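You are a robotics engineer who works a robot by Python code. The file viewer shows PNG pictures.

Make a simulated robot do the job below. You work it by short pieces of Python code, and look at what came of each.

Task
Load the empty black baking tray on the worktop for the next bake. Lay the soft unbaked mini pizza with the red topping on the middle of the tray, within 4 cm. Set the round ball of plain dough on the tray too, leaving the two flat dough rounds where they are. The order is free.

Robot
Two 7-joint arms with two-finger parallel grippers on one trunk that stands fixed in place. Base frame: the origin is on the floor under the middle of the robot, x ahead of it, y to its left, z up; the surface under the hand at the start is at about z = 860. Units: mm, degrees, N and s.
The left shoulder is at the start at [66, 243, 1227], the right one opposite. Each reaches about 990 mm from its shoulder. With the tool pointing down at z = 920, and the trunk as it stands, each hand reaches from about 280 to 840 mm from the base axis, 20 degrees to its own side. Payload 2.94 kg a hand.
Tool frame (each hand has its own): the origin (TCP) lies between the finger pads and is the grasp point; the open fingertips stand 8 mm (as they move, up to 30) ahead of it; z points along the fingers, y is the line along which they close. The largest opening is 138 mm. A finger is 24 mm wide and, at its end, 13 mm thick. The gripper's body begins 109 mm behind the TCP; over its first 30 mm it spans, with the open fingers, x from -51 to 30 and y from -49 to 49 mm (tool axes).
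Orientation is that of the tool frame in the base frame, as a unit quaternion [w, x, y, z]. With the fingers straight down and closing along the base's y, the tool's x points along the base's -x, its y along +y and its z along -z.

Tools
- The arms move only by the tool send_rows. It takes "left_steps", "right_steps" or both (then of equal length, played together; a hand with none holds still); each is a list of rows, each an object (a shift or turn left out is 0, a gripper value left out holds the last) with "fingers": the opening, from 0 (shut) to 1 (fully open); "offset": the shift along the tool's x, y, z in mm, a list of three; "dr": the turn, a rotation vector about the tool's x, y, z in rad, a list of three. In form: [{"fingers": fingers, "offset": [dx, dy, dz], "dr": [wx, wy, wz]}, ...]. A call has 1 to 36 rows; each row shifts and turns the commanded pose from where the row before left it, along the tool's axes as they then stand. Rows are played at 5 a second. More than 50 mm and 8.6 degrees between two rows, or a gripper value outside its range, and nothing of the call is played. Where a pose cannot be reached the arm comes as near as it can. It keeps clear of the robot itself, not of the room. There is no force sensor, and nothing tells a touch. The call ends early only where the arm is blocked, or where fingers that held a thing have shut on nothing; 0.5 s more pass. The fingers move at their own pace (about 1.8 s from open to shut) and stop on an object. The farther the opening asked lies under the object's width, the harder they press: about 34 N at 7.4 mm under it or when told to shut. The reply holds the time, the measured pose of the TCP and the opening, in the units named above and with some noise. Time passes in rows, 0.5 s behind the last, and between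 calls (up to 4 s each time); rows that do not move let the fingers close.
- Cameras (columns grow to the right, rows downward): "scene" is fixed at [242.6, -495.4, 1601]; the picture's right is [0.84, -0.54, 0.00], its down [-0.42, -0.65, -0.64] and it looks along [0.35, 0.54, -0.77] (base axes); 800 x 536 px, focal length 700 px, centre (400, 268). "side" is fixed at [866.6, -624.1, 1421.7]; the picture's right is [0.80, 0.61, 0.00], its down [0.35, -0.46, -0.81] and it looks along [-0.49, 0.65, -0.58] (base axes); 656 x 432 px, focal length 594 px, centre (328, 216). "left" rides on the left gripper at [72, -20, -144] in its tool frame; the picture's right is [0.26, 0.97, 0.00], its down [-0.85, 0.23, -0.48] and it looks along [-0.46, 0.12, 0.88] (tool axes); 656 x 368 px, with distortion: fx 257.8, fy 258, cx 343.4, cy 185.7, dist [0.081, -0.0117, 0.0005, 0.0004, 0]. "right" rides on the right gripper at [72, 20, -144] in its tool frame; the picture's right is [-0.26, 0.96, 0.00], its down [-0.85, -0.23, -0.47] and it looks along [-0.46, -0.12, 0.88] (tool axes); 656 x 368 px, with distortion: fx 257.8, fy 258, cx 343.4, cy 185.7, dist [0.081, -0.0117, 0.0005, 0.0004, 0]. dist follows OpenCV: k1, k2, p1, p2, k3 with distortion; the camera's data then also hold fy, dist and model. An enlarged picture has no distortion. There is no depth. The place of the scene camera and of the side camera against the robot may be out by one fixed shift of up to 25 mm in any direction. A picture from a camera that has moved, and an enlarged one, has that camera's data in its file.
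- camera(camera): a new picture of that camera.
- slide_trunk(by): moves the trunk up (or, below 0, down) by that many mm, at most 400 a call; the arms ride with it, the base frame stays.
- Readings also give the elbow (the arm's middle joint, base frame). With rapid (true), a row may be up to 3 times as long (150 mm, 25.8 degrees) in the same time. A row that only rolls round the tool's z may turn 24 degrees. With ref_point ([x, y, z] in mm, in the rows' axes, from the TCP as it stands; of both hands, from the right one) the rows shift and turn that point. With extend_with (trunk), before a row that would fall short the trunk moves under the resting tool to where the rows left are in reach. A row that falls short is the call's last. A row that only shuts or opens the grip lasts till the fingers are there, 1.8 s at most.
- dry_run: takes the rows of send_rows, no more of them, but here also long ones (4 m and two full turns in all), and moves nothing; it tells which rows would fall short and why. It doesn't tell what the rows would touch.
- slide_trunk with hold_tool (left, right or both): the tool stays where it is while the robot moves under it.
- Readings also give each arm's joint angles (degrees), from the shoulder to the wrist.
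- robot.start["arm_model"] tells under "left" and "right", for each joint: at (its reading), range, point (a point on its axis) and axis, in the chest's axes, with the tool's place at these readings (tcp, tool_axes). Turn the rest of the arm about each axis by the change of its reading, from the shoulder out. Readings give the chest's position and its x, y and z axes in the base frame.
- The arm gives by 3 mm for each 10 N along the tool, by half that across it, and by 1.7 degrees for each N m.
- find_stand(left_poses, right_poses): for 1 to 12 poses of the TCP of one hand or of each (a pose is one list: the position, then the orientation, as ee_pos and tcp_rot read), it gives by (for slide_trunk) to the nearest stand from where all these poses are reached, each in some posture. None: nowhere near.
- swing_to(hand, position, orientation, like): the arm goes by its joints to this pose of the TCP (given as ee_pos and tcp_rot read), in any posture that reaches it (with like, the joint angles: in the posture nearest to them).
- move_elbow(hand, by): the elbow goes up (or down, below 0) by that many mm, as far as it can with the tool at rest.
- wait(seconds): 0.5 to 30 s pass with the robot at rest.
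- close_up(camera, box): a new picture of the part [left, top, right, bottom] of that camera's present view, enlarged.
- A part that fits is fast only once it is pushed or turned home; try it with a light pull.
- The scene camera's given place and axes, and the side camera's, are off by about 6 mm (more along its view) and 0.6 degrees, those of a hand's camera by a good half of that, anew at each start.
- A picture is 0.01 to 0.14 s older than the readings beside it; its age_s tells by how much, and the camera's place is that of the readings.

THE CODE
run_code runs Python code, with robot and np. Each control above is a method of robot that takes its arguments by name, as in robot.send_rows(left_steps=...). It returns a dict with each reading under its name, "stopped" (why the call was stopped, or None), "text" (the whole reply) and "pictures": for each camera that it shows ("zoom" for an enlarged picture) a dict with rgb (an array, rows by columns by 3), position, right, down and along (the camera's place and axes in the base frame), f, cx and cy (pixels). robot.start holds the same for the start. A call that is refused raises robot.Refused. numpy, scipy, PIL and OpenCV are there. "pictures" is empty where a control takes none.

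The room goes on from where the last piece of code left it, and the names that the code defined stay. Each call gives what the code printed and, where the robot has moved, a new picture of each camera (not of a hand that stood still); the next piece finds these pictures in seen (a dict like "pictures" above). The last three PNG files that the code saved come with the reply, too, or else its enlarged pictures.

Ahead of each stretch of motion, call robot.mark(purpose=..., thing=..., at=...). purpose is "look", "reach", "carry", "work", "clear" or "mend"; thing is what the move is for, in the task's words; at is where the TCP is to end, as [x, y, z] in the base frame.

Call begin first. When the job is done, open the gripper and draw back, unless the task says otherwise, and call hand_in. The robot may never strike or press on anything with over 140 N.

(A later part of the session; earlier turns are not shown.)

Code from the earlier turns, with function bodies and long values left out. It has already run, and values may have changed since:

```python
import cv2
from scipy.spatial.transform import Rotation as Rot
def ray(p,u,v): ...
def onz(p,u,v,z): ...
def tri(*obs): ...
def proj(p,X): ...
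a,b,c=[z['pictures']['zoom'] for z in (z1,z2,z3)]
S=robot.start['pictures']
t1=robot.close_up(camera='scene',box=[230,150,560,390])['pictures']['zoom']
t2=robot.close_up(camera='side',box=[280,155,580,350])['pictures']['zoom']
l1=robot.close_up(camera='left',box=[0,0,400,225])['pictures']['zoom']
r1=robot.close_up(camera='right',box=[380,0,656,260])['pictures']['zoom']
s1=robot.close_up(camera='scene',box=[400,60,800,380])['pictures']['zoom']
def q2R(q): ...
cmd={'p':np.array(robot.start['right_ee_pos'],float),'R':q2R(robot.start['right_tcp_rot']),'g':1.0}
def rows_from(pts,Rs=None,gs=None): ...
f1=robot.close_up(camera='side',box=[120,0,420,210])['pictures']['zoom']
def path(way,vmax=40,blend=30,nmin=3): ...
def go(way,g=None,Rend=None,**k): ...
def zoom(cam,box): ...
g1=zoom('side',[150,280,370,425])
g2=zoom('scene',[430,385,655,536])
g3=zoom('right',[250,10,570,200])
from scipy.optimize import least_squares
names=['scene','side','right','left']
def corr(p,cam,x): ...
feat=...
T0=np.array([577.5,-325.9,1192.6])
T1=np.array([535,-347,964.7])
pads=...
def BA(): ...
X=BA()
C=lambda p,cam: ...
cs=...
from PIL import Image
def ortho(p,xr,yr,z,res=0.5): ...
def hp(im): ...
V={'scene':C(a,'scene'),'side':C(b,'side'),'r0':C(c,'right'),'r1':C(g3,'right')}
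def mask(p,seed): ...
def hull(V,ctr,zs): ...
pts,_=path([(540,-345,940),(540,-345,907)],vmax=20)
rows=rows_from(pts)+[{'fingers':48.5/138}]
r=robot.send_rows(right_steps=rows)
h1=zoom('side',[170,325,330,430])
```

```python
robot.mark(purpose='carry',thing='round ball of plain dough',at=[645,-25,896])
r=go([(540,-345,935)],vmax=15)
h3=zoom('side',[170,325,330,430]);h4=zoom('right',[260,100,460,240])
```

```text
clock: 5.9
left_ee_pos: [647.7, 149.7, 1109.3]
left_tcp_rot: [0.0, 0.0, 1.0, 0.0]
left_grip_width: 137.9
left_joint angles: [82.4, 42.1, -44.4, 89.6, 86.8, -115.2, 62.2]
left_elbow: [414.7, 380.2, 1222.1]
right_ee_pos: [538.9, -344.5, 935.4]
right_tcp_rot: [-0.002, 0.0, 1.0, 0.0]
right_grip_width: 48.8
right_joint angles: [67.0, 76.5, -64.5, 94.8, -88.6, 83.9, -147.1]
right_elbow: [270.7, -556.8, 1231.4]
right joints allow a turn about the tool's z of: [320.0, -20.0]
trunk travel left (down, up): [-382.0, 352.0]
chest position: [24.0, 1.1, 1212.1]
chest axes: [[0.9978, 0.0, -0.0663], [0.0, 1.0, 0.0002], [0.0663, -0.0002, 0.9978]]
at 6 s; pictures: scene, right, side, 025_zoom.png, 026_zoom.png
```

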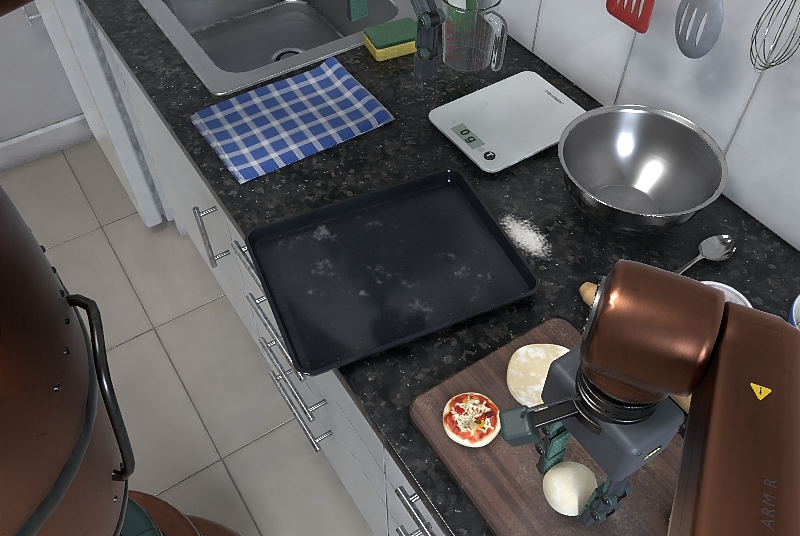

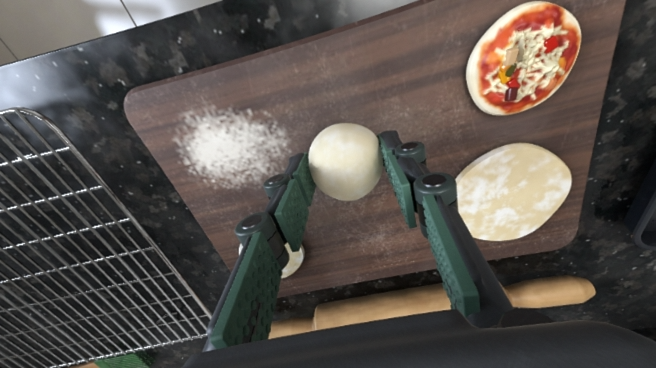

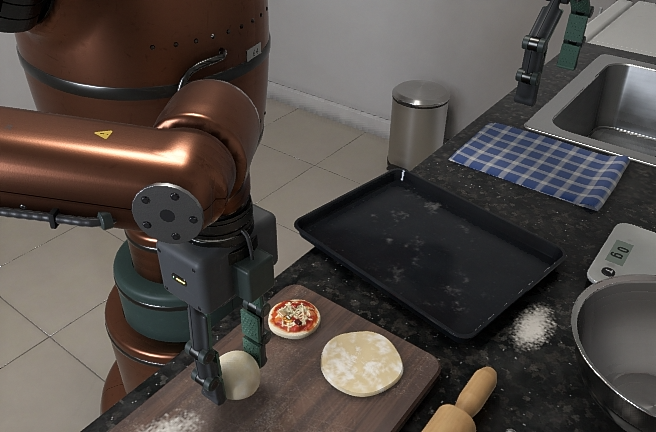

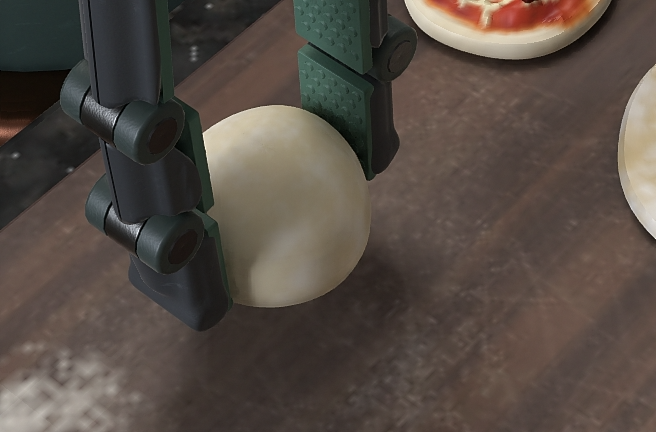

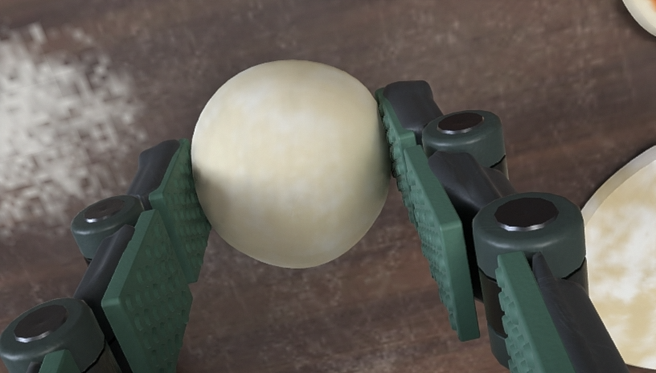

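```python
r=go([(548,-322,960),(648,-22,960),(648,-22,897.5)],vmax=38,blend=45)
h5=zoom('side',[400,215,560,320]);h6=zoom('right',[260,100,460,240]);h7=zoom('right',[130,0,656,300])
zs=np.arange(850,875,.5)
for A_,B_ in [(C(t1,'scene'),C(t2,'side')),(C(t1,'scene'),C(h7,'right')),(C(t2,'side'),C(h7,'right'))]:
    sc=[np.corrcoef(*[hp(ortho(p,(545,590),(-50,50),z)).ravel() for p in (A_,B_)])[0,1] for z in zs];print(zs[np.argmax(sc)],max(sc))
```

```text
clock: 9.8
left_ee_pos: [648.4, 150.0, 1109.5]
left_tcp_rot: [0.0, 0.0, 1.0, 0.0]
left_grip_width: 137.9
left_joint angles: [82.4, 42.2, -44.4, 89.6, 86.8, -115.2, 62.2]
left_elbow: [414.7, 380.2, 1222.1]
right_ee_pos: [647.3, -20.3, 899.1]
right_tcp_rot: [-0.002, 0.0, 1.0, -0.001]
right_grip_width: 48.8
right_joint angles: [82.8, 28.4, -70.5, 59.4, -96.2, 86.8, -133.3]
right_elbow: [436.8, -292.1, 1179.6]
right joints allow a turn about the tool's z of: [310.0, -30.0]
trunk travel left (down, up): [-382.0, 352.0]
chest position: [24.1, 1.4, 1212.1]
chest axes: [[0.9978, 0.0001, -0.0664], [-0.0001, 1.0, -0.0001], [0.0664, 0.0001, 0.9978]]
863.0 0.9619880662311389
860.0 0.31350821526455536
861.5 0.27528871170345726
at 10 s; pictures: scene, right, side, 029_zoom.png, 030_zoom.png, 031_zoom.png
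```

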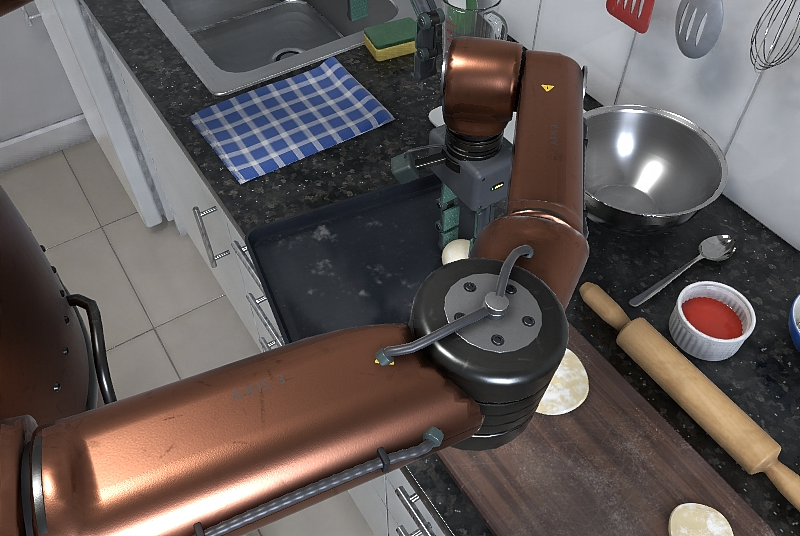

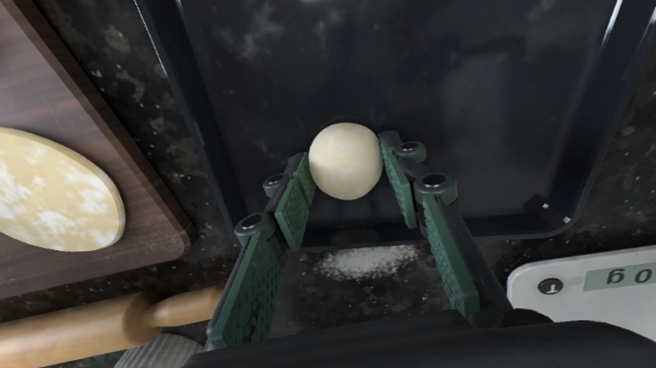

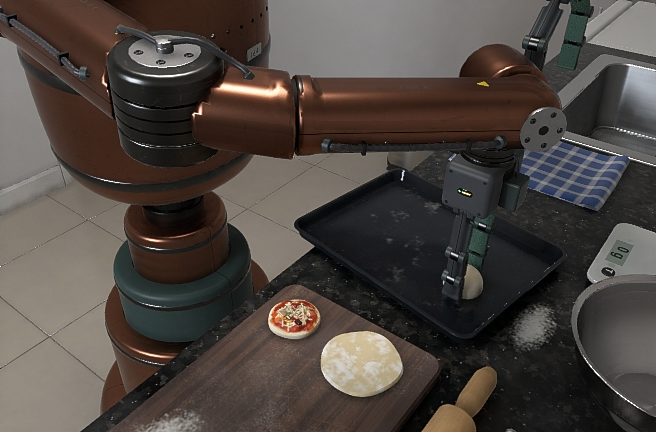

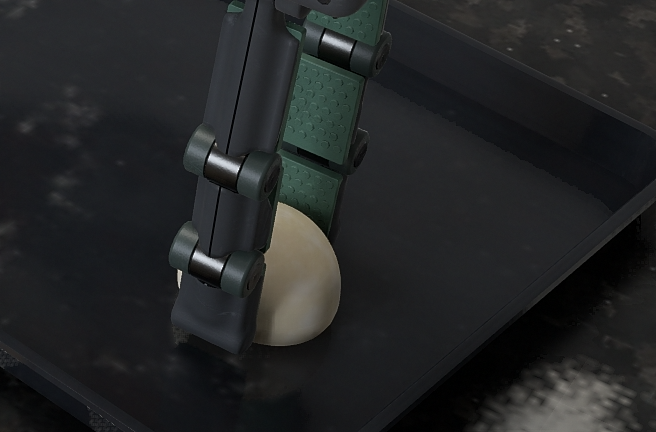

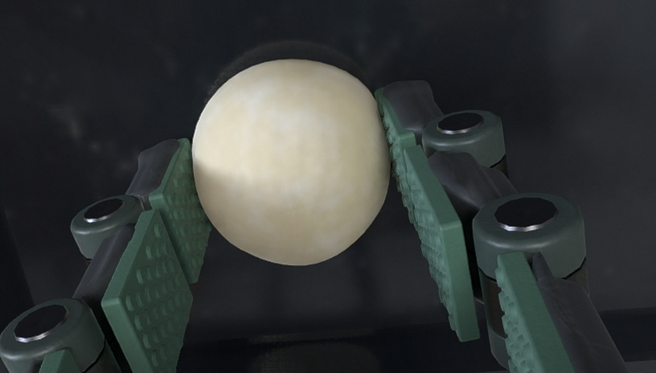

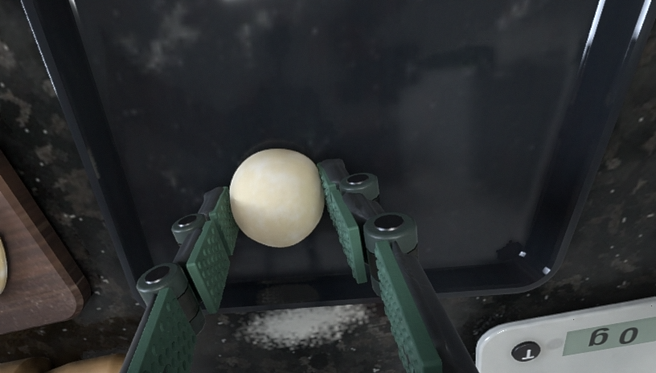

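```python
def ony(p,u,v,y):
    o,d=ray(p,u,v);return o+d*(y-o[1])/d[1]
print('tip at ball grasp',ony(C(h1,'side'),375,251,-345+24.4),ony(C(h3,'side'),368,181,-345+24.4))
robot.mark(purpose='clear',thing='round ball of plain dough',at=[648,-22,950])
q=cmd['p']-[0,0,1.2]
r=robot.send_rows(right_steps=rows_from([q])+[{'fingers':86/138}]);cmd['p']=q;print(r['right_ee_pos'],r['right_grip_width'],r['stopped'])
robot.mark(purpose='reach',thing='mini pizza with the red topping',at=[515,-221,905])
r=go([(648,-22,975),(515,-221,965),(515,-221,905)],vmax=42,blend=35)
k1=zoom('side',[230,275,360,360]);k2=zoom('right',[260,100,460,240]);k3=zoom('scene',[400,360,560,470])
```

```text
tip at ball grasp [ 553.09043889 -320.6         877.27996729] [ 552.6866293  -320.6         905.34935065]
[647.7, -21.7, 897.6] 85.5 None
clock: 14.1
left_ee_pos: [649.6, 149.7, 1109.9]
left_tcp_rot: [0.001, 0.0, 1.0, 0.0]
left_grip_width: 137.9
left_joint angles: [82.5, 42.1, -44.4, 89.6, 86.7, -115.2, 62.2]
left_elbow: [414.7, 380.2, 1222.1]
right_ee_pos: [513.5, -221.4, 907.2]
right_tcp_rot: [-0.001, 0.0, 1.0, 0.0]
right_grip_width: 85.5
right_joint angles: [69.5, 64.1, -66.7, 101.7, -94.2, 84.8, -128.2]
right_elbow: [323.4, -512.6, 1199.3]
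right joints allow a turn about the tool's z of: [300.0, -40.0]
trunk travel left (down, up): [-382.0, 352.0]
chest position: [24.0, 1.2, 1212.1]
chest axes: [[0.9978, -0.0001, -0.0663], [0.0001, 1.0, 0.0001], [0.0663, -0.0001, 0.9978]]
at 14 s; pictures: scene, right, side, 035_zoom.png, 036_zoom.png, 037_zoom.png
```

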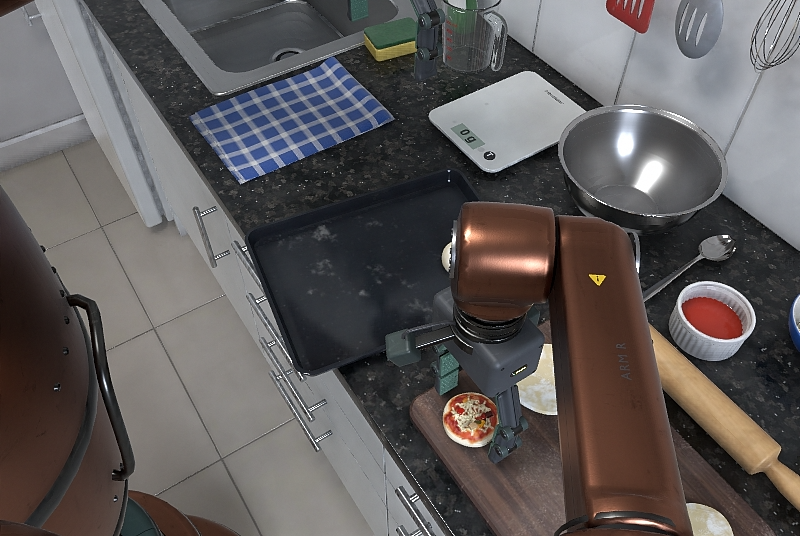

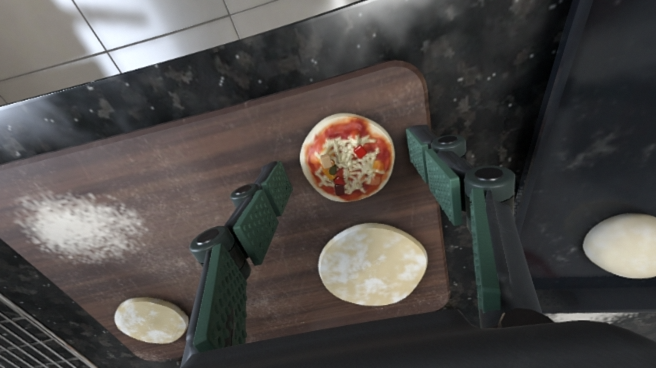

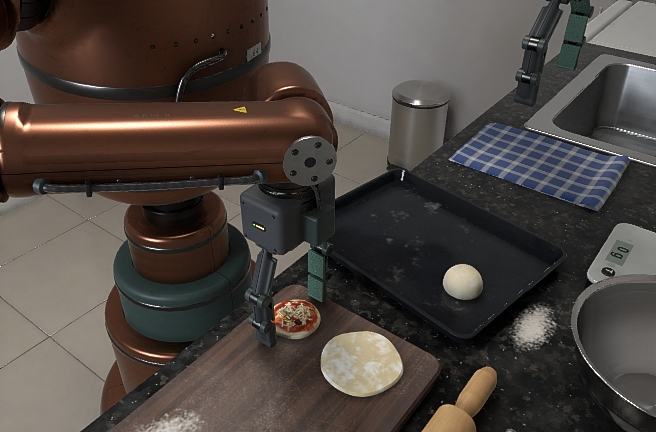

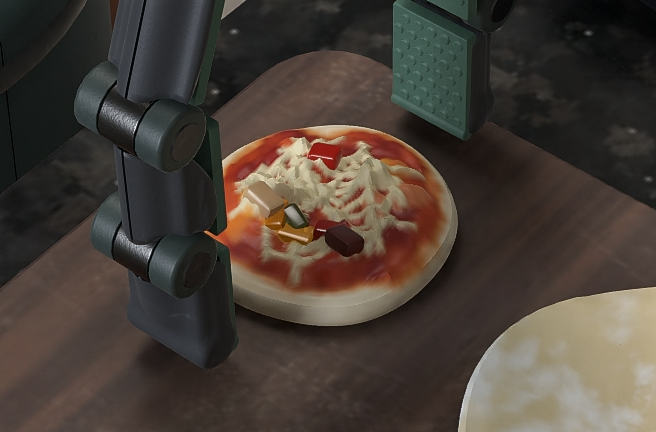

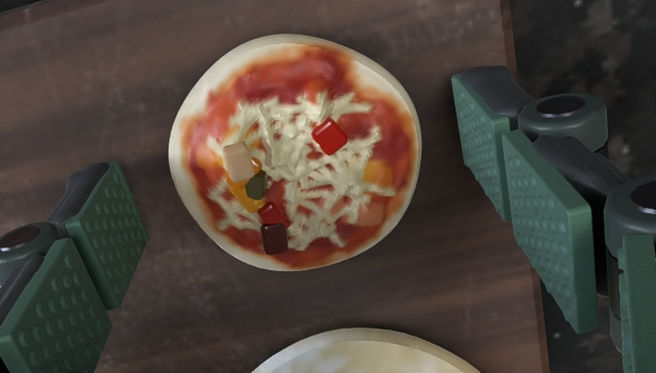

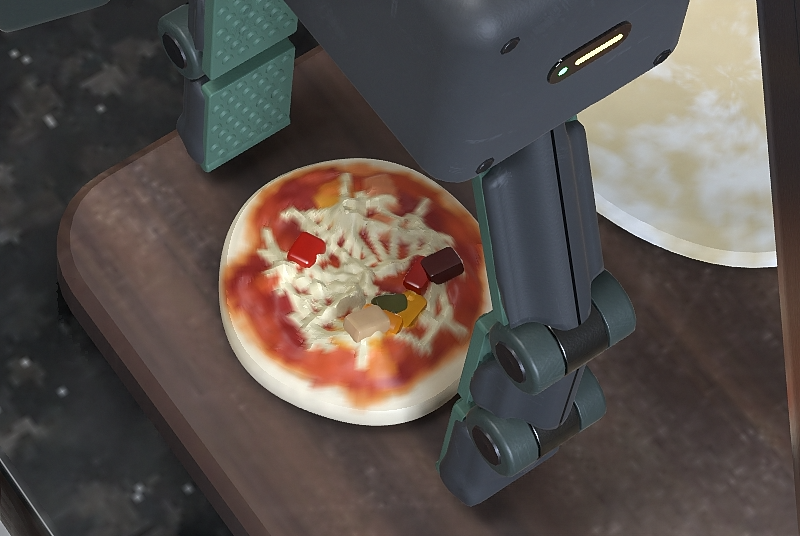

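```python
print(k2['position']-g3['position']+T1)
print(tri((C(k1,'side'),391,100),(C(k3,'scene'),206,172),(C(k2,'right'),451,77)))
print(tri((C(k1,'side'),468,140),(C(k3,'scene'),291,123),(C(k2,'right'),464,164)))
print(tri((C(k3,'scene'),435,464),(C(k2,'right'),113,161)),tri((C(k1,'side'),238,338),(C(k2,'right'),149,236)))
print('red',tri((C(k1,'side'),324,153),(C(k3,'scene'),307,248),(C(k2,'right'),329,136)))
```

```text
[ 514.5 -219.6  905.8]
(array([ 502.8, -177.3,  880.8]), [0.5, 0.6, 0.9])
(array([ 527.1, -177. ,  880.2]), [0.3, 0.9, 0.6])
(array([ 503.2, -263.6,  880.1]), [0.6, 0.6]) (array([ 525.5, -262.6,  880.1]), [0.4, 0.4])
red (array([ 507.4, -208.9,  888.6]), [0.7, 1.0, 1.0])
at 14 s; pictures: none, as the robot has not moved
```

```python
robot.mark(purpose='reach',thing='mini pizza with the red topping',at=[515,-221,903.5])
q=np.array([515,-221,903.5])
r=robot.send_rows(right_steps=rows_from([q])+[{'fingers':59/138}]);cmd['p']=q;print(r['right_ee_pos'],r['right_grip_width'],r['stopped'])
m1=zoom('side',[230,275,360,360]);m2=zoom('right',[260,100,460,240])
```

```text
[514.3, -221.6, 905.6] 58.8 None
at 15 s; pictures: scene, right, side, 040_zoom.png, 041_zoom.png
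```

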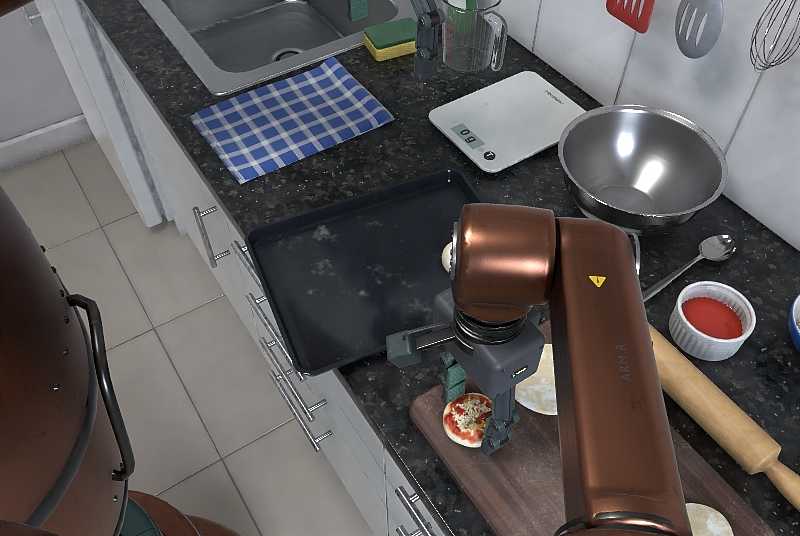

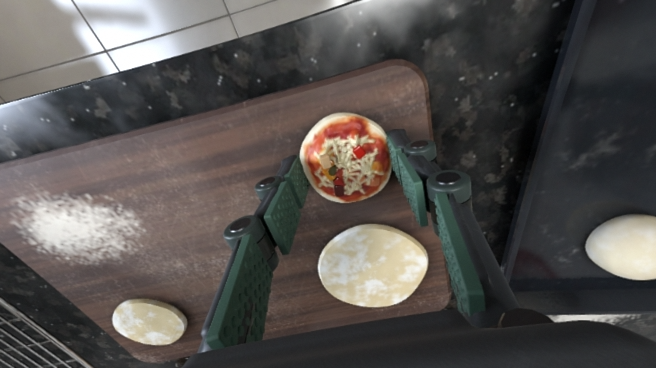

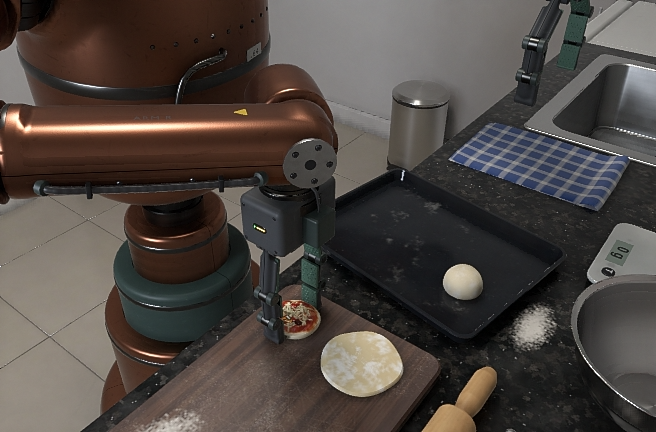

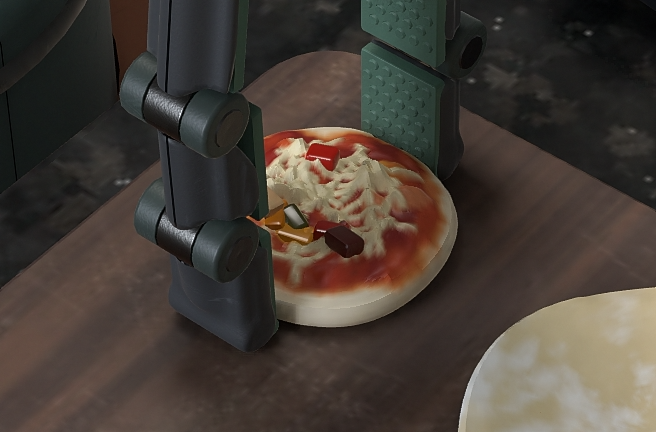

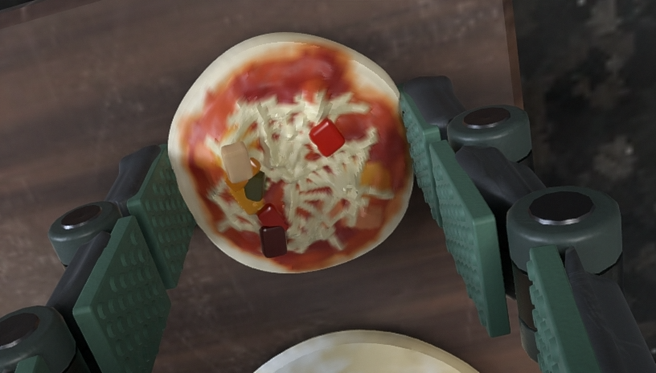

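```python
robot.mark(purpose='carry',thing='mini pizza with the red topping',at=[562,23,894])
r=go([(515,-221,925)],vmax=12)
m3=zoom('side',[230,275,360,360]);m4=zoom('right',[260,100,460,240])
```

```text
clock: 16.1
left_ee_pos: [649.7, 149.9, 1109.8]
left_tcp_rot: [0.0, 0.0, 1.0, 0.0]
left_grip_width: 137.9
left_joint angles: [82.4, 42.1, -44.4, 89.6, 86.7, -115.2, 62.2]
left_elbow: [414.7, 380.2, 1222.1]
right_ee_pos: [513.8, -220.7, 925.8]
right_tcp_rot: [-0.001, 0.0, 1.0, 0.0]
right_grip_width: 58.8
right_joint angles: [70.8, 64.9, -65.7, 102.3, -92.7, 86.3, -128.1]
right_elbow: [326.1, -514.3, 1207.2]
right joints allow a turn about the tool's z of: [300.0, -40.0]
trunk travel left (down, up): [-382.0, 352.0]
chest position: [24.0, 1.2, 1212.1]
chest axes: [[0.9978, 0.0, -0.0663], [0.0, 1.0, 0.0001], [0.0663, -0.0001, 0.9978]]
at 16 s; pictures: scene, right, side, 044_zoom.png, 045_zoom.png
```

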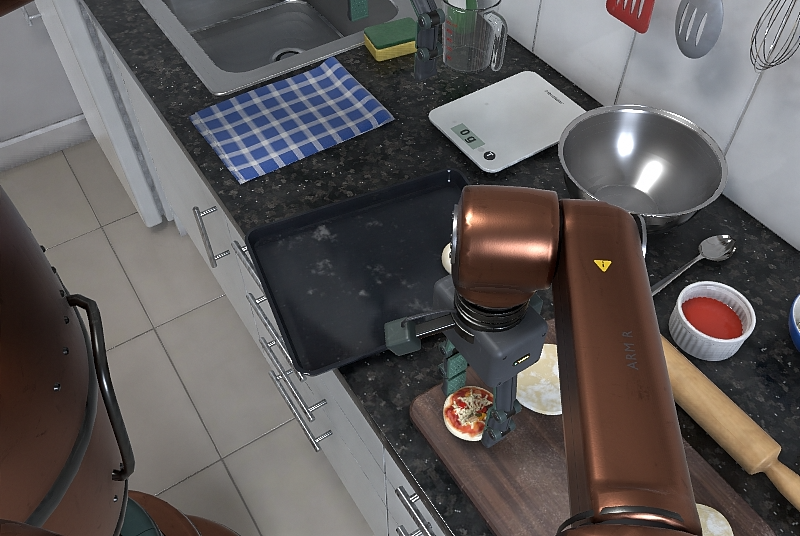

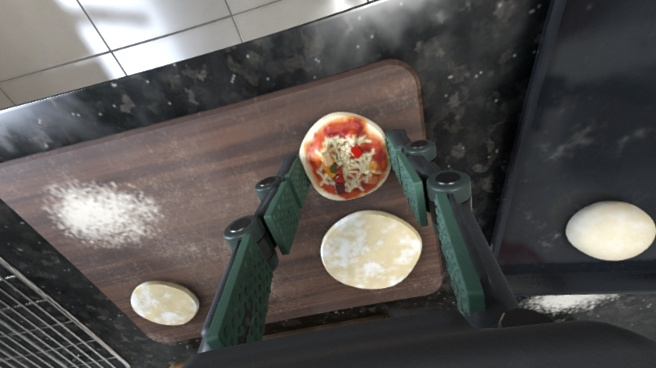

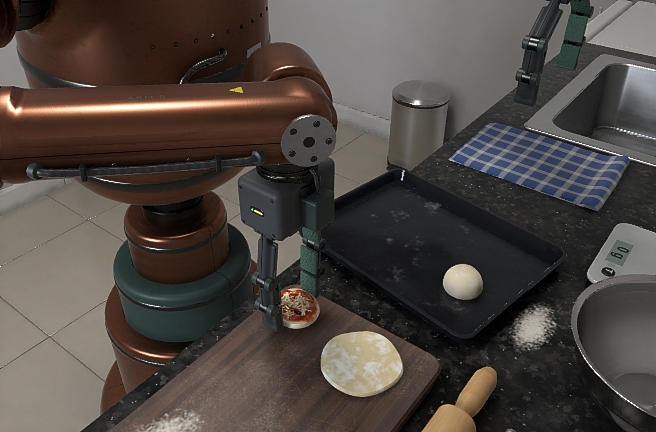

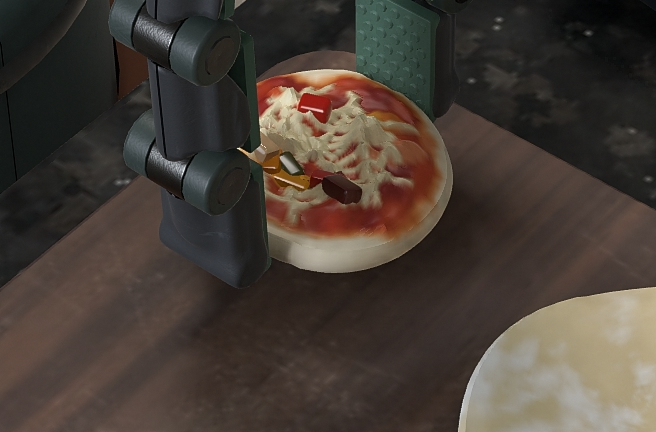

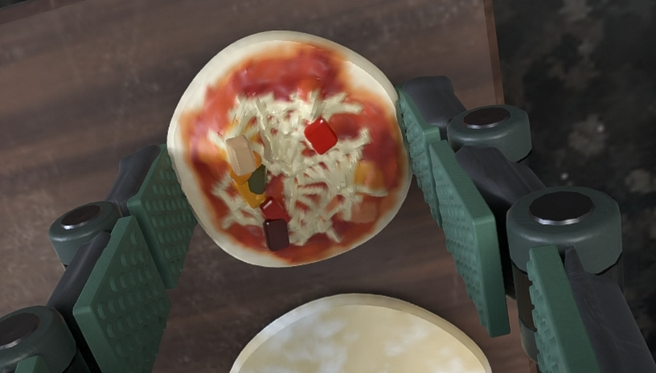

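```python
print('red',tri((C(m1,'side'),322,155),(C(m2,'right'),327,138)),tri((C(m3,'side'),314,105),(C(m4,'right'),321,135)))
print('dark',tri((C(m1,'side'),345,237),(C(m2,'right'),273,243)),tri((C(m3,'side'),342,185),(C(m4,'right'),277,235)))
m5=zoom('side',[230,275,360,360]);m6=zoom('right',[260,100,460,240]);m7=zoom('scene',[400,360,560,470])
for A_,B_ in((m3,m5),(m4,m6)):
    f=cv2.calcOpticalFlowFarneback(*[cv2.cvtColor(np.asarray(p['rgb']),cv2.COLOR_RGB2GRAY) for p in (A_,B_)],None,.5,3,21,3,5,1.2,0)
    print(f[110:200,280:360].mean((0,1)))
```

```text
red (array([ 507.5, -210.5,  889.3]), [0.2, 0.2]) (array([ 506.5, -211. ,  906.1]), [0.8, 0.8])
dark (array([ 531.2, -230.2,  891.2]), [0.0, 0.0]) (array([ 530.1, -228.5,  906.8]), [0.8, 0.8])
[-1.2696838e-03  7.3719355e-05]
[-0.00326142  0.00117845]
at 16 s; pictures: 047_zoom.png, 048_zoom.png, 049_zoom.png
```

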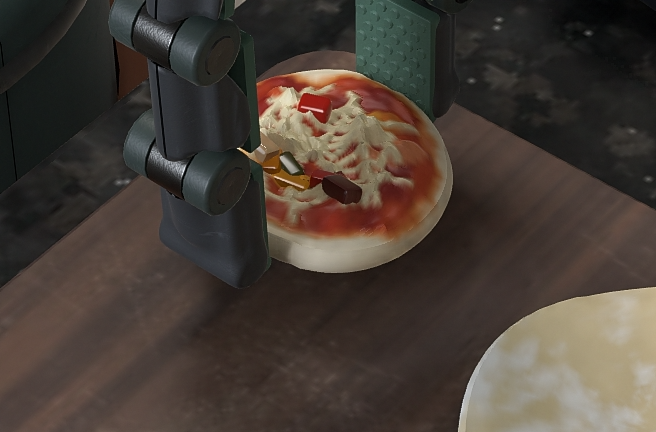

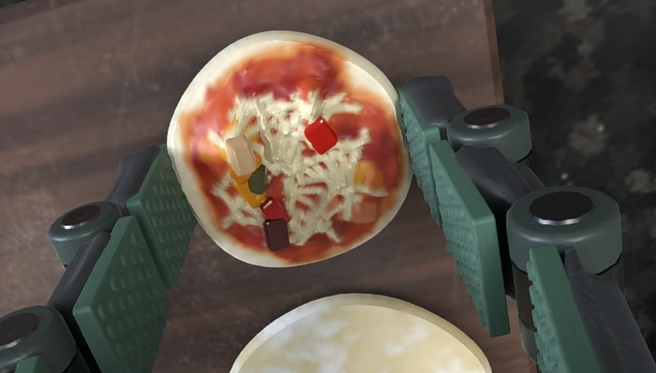

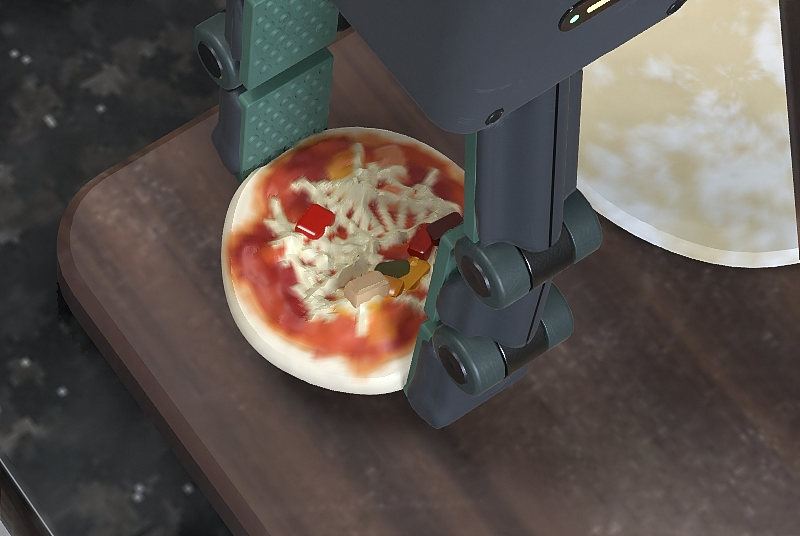

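```python
r=go([(520,-190,940),(562,23,940),(562,23,893.5)],vmax=28,blend=40)
n1=zoom('side',[350,200,510,305]);n2=zoom('right',[260,100,460,240])
```

```text
clock: 20.0
left_ee_pos: [649.7, 150.0, 1109.8]
left_tcp_rot: [0.0, 0.0, 1.0, 0.0]
left_grip_width: 137.9
left_joint angles: [82.4, 42.1, -44.4, 89.6, 86.7, -115.2, 62.2]
left_elbow: [414.7, 380.2, 1222.1]
right_ee_pos: [561.7, 23.0, 895.3]
right_tcp_rot: [-0.001, 0.0, 1.0, 0.0]
right_grip_width: 58.8
right_joint angles: [81.5, 28.6, -71.1, 76.1, -97.8, 87.5, -117.2]
right_elbow: [433.6, -299.9, 1172.9]
right joints allow a turn about the tool's z of: [290.0, -50.0]
trunk travel left (down, up): [-382.0, 352.0]
chest position: [24.0, 1.4, 1212.1]
chest axes: [[0.9978, 0.0, -0.0663], [0.0, 1.0, -0.0001], [0.0663, 0.0001, 0.9978]]
at 20 s; pictures: scene, right, side, 051_zoom.png, 052_zoom.png
```

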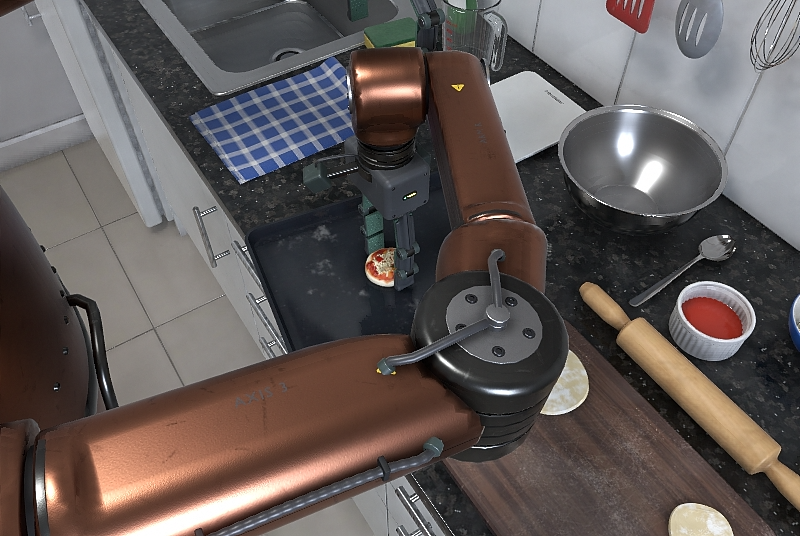

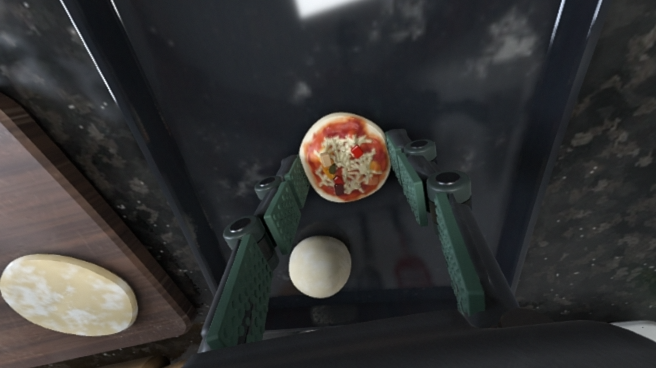

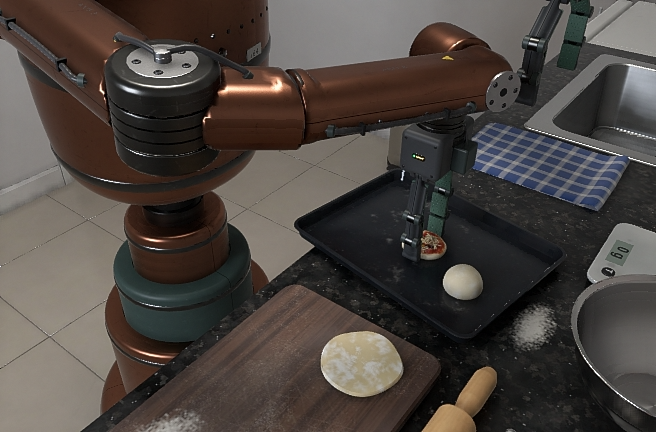

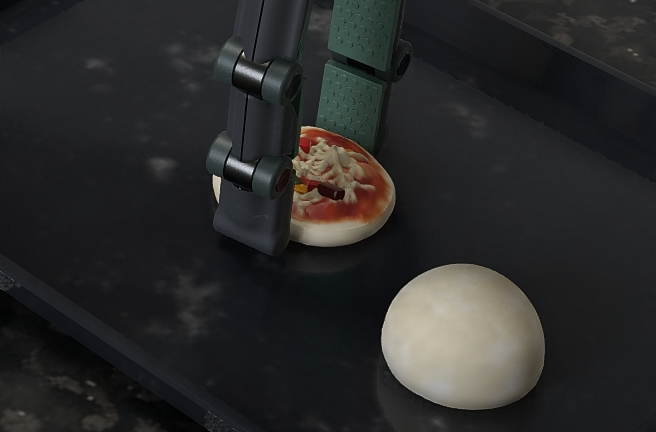

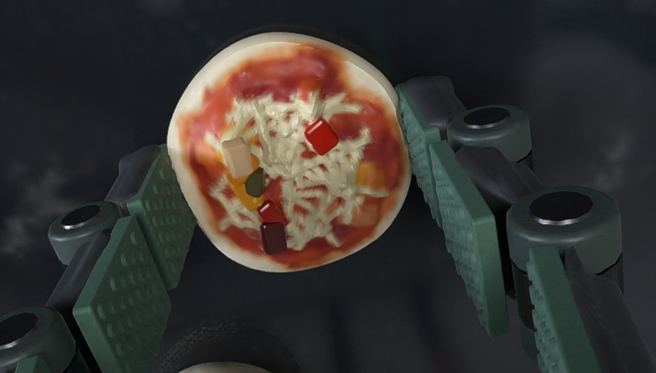

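```python
robot.mark(purpose='clear',thing='mini pizza with the red topping',at=[545,-170,1060])
r=robot.send_rows(right_steps=[{'fingers':92/138}]);print(r['right_grip_width'],r['stopped'])
r=go([(562,23,955),(545,-170,1060)],vmax=42,blend=30)
e1=zoom('scene',[230,150,560,390]);e2=zoom('side',[280,155,580,350]);e3=zoom('right',[380,0,656,200])
```

```text
91.4 None
clock: 23.5
left_ee_pos: [649.7, 149.9, 1109.7]
left_tcp_rot: [0.0, 0.0, 1.0, 0.0]
left_grip_width: 137.9
left_joint angles: [82.4, 42.1, -44.4, 89.6, 86.7, -115.2, 62.2]
left_elbow: [414.7, 380.2, 1222.1]
right_ee_pos: [545.2, -170.7, 1061.4]
right_tcp_rot: [-0.001, 0.0, 1.0, 0.0]
right_grip_width: 91.4
right_joint angles: [84.2, 58.5, -61.1, 93.6, -85.0, 99.4, -126.6]
right_elbow: [370.1, -466.0, 1258.2]
right joints allow a turn about the tool's z of: [300.0, -40.0]
trunk travel left (down, up): [-382.0, 352.0]
chest position: [24.0, 1.3, 1212.1]
chest axes: [[0.9978, 0.0, -0.0663], [0.0, 1.0, 0.0], [0.0663, 0.0, 0.9978]]
at 23 s; pictures: scene, right, side, 056_zoom.png, 057_zoom.png, 058_zoom.png
```

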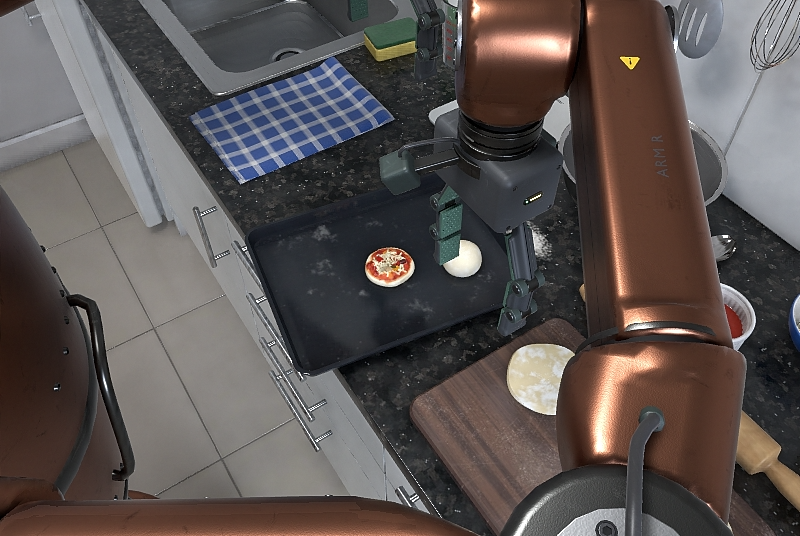

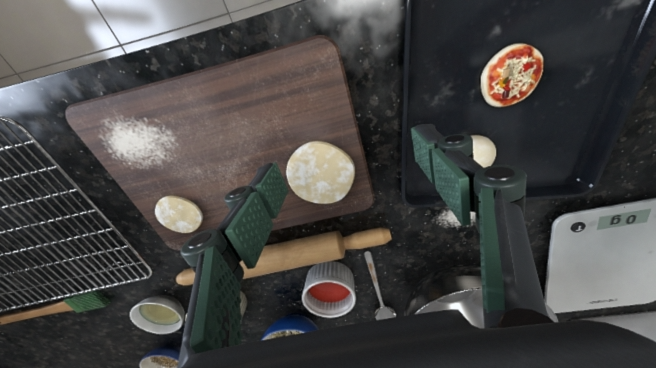

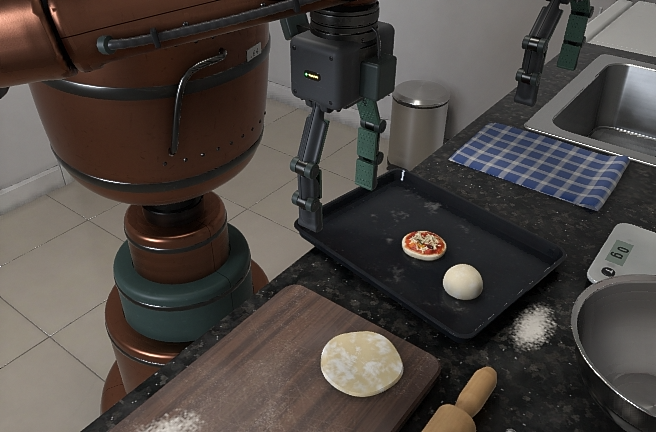

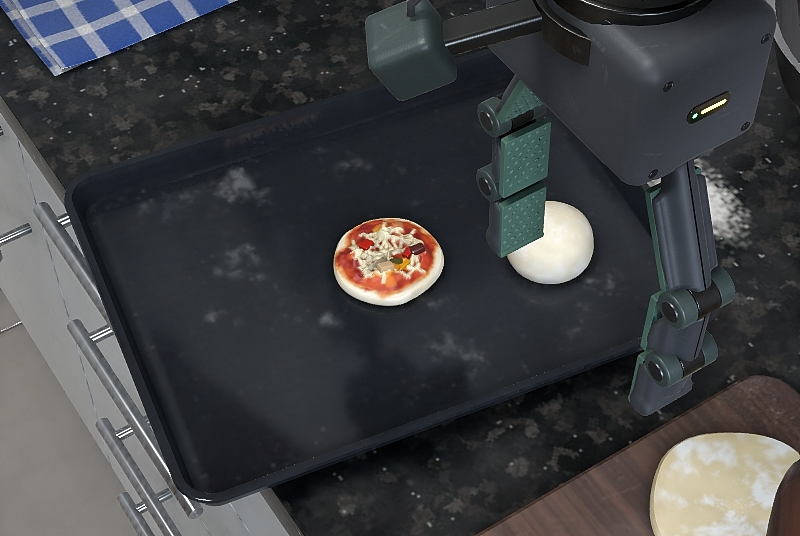

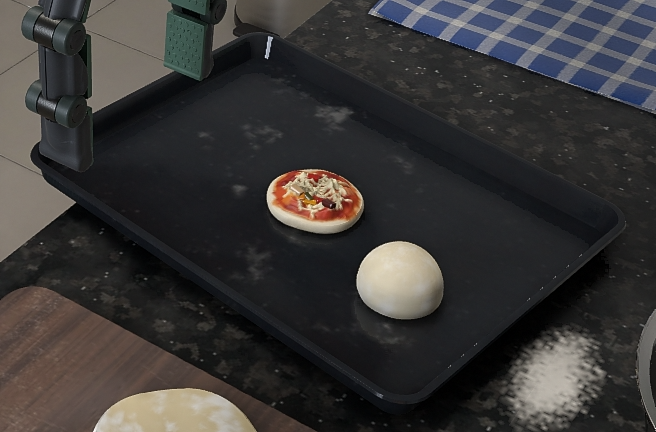

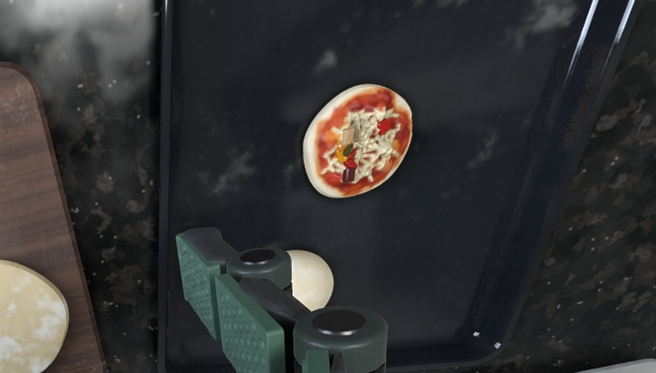

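```python
pz=tri((C(e1,'scene'),388.5,262),(C(e2,'side'),315.5,201.5));print(pz,np.linalg.norm(pz[0][:2]-[562.5,23.9]))
print(tri((C(e1,'scene'),550,242),(C(e2,'side'),400,280)))
```

```text
(array([562.8,  21.7, 866.7]), [0.6, 0.6]) 2.220360331117445
(array([647.9, -23.1, 874.1]), [0.5, 0.5])
at 23 s; pictures: none, as the robot has not moved
```

Request:
hand_in()

```text
Handed in.
```

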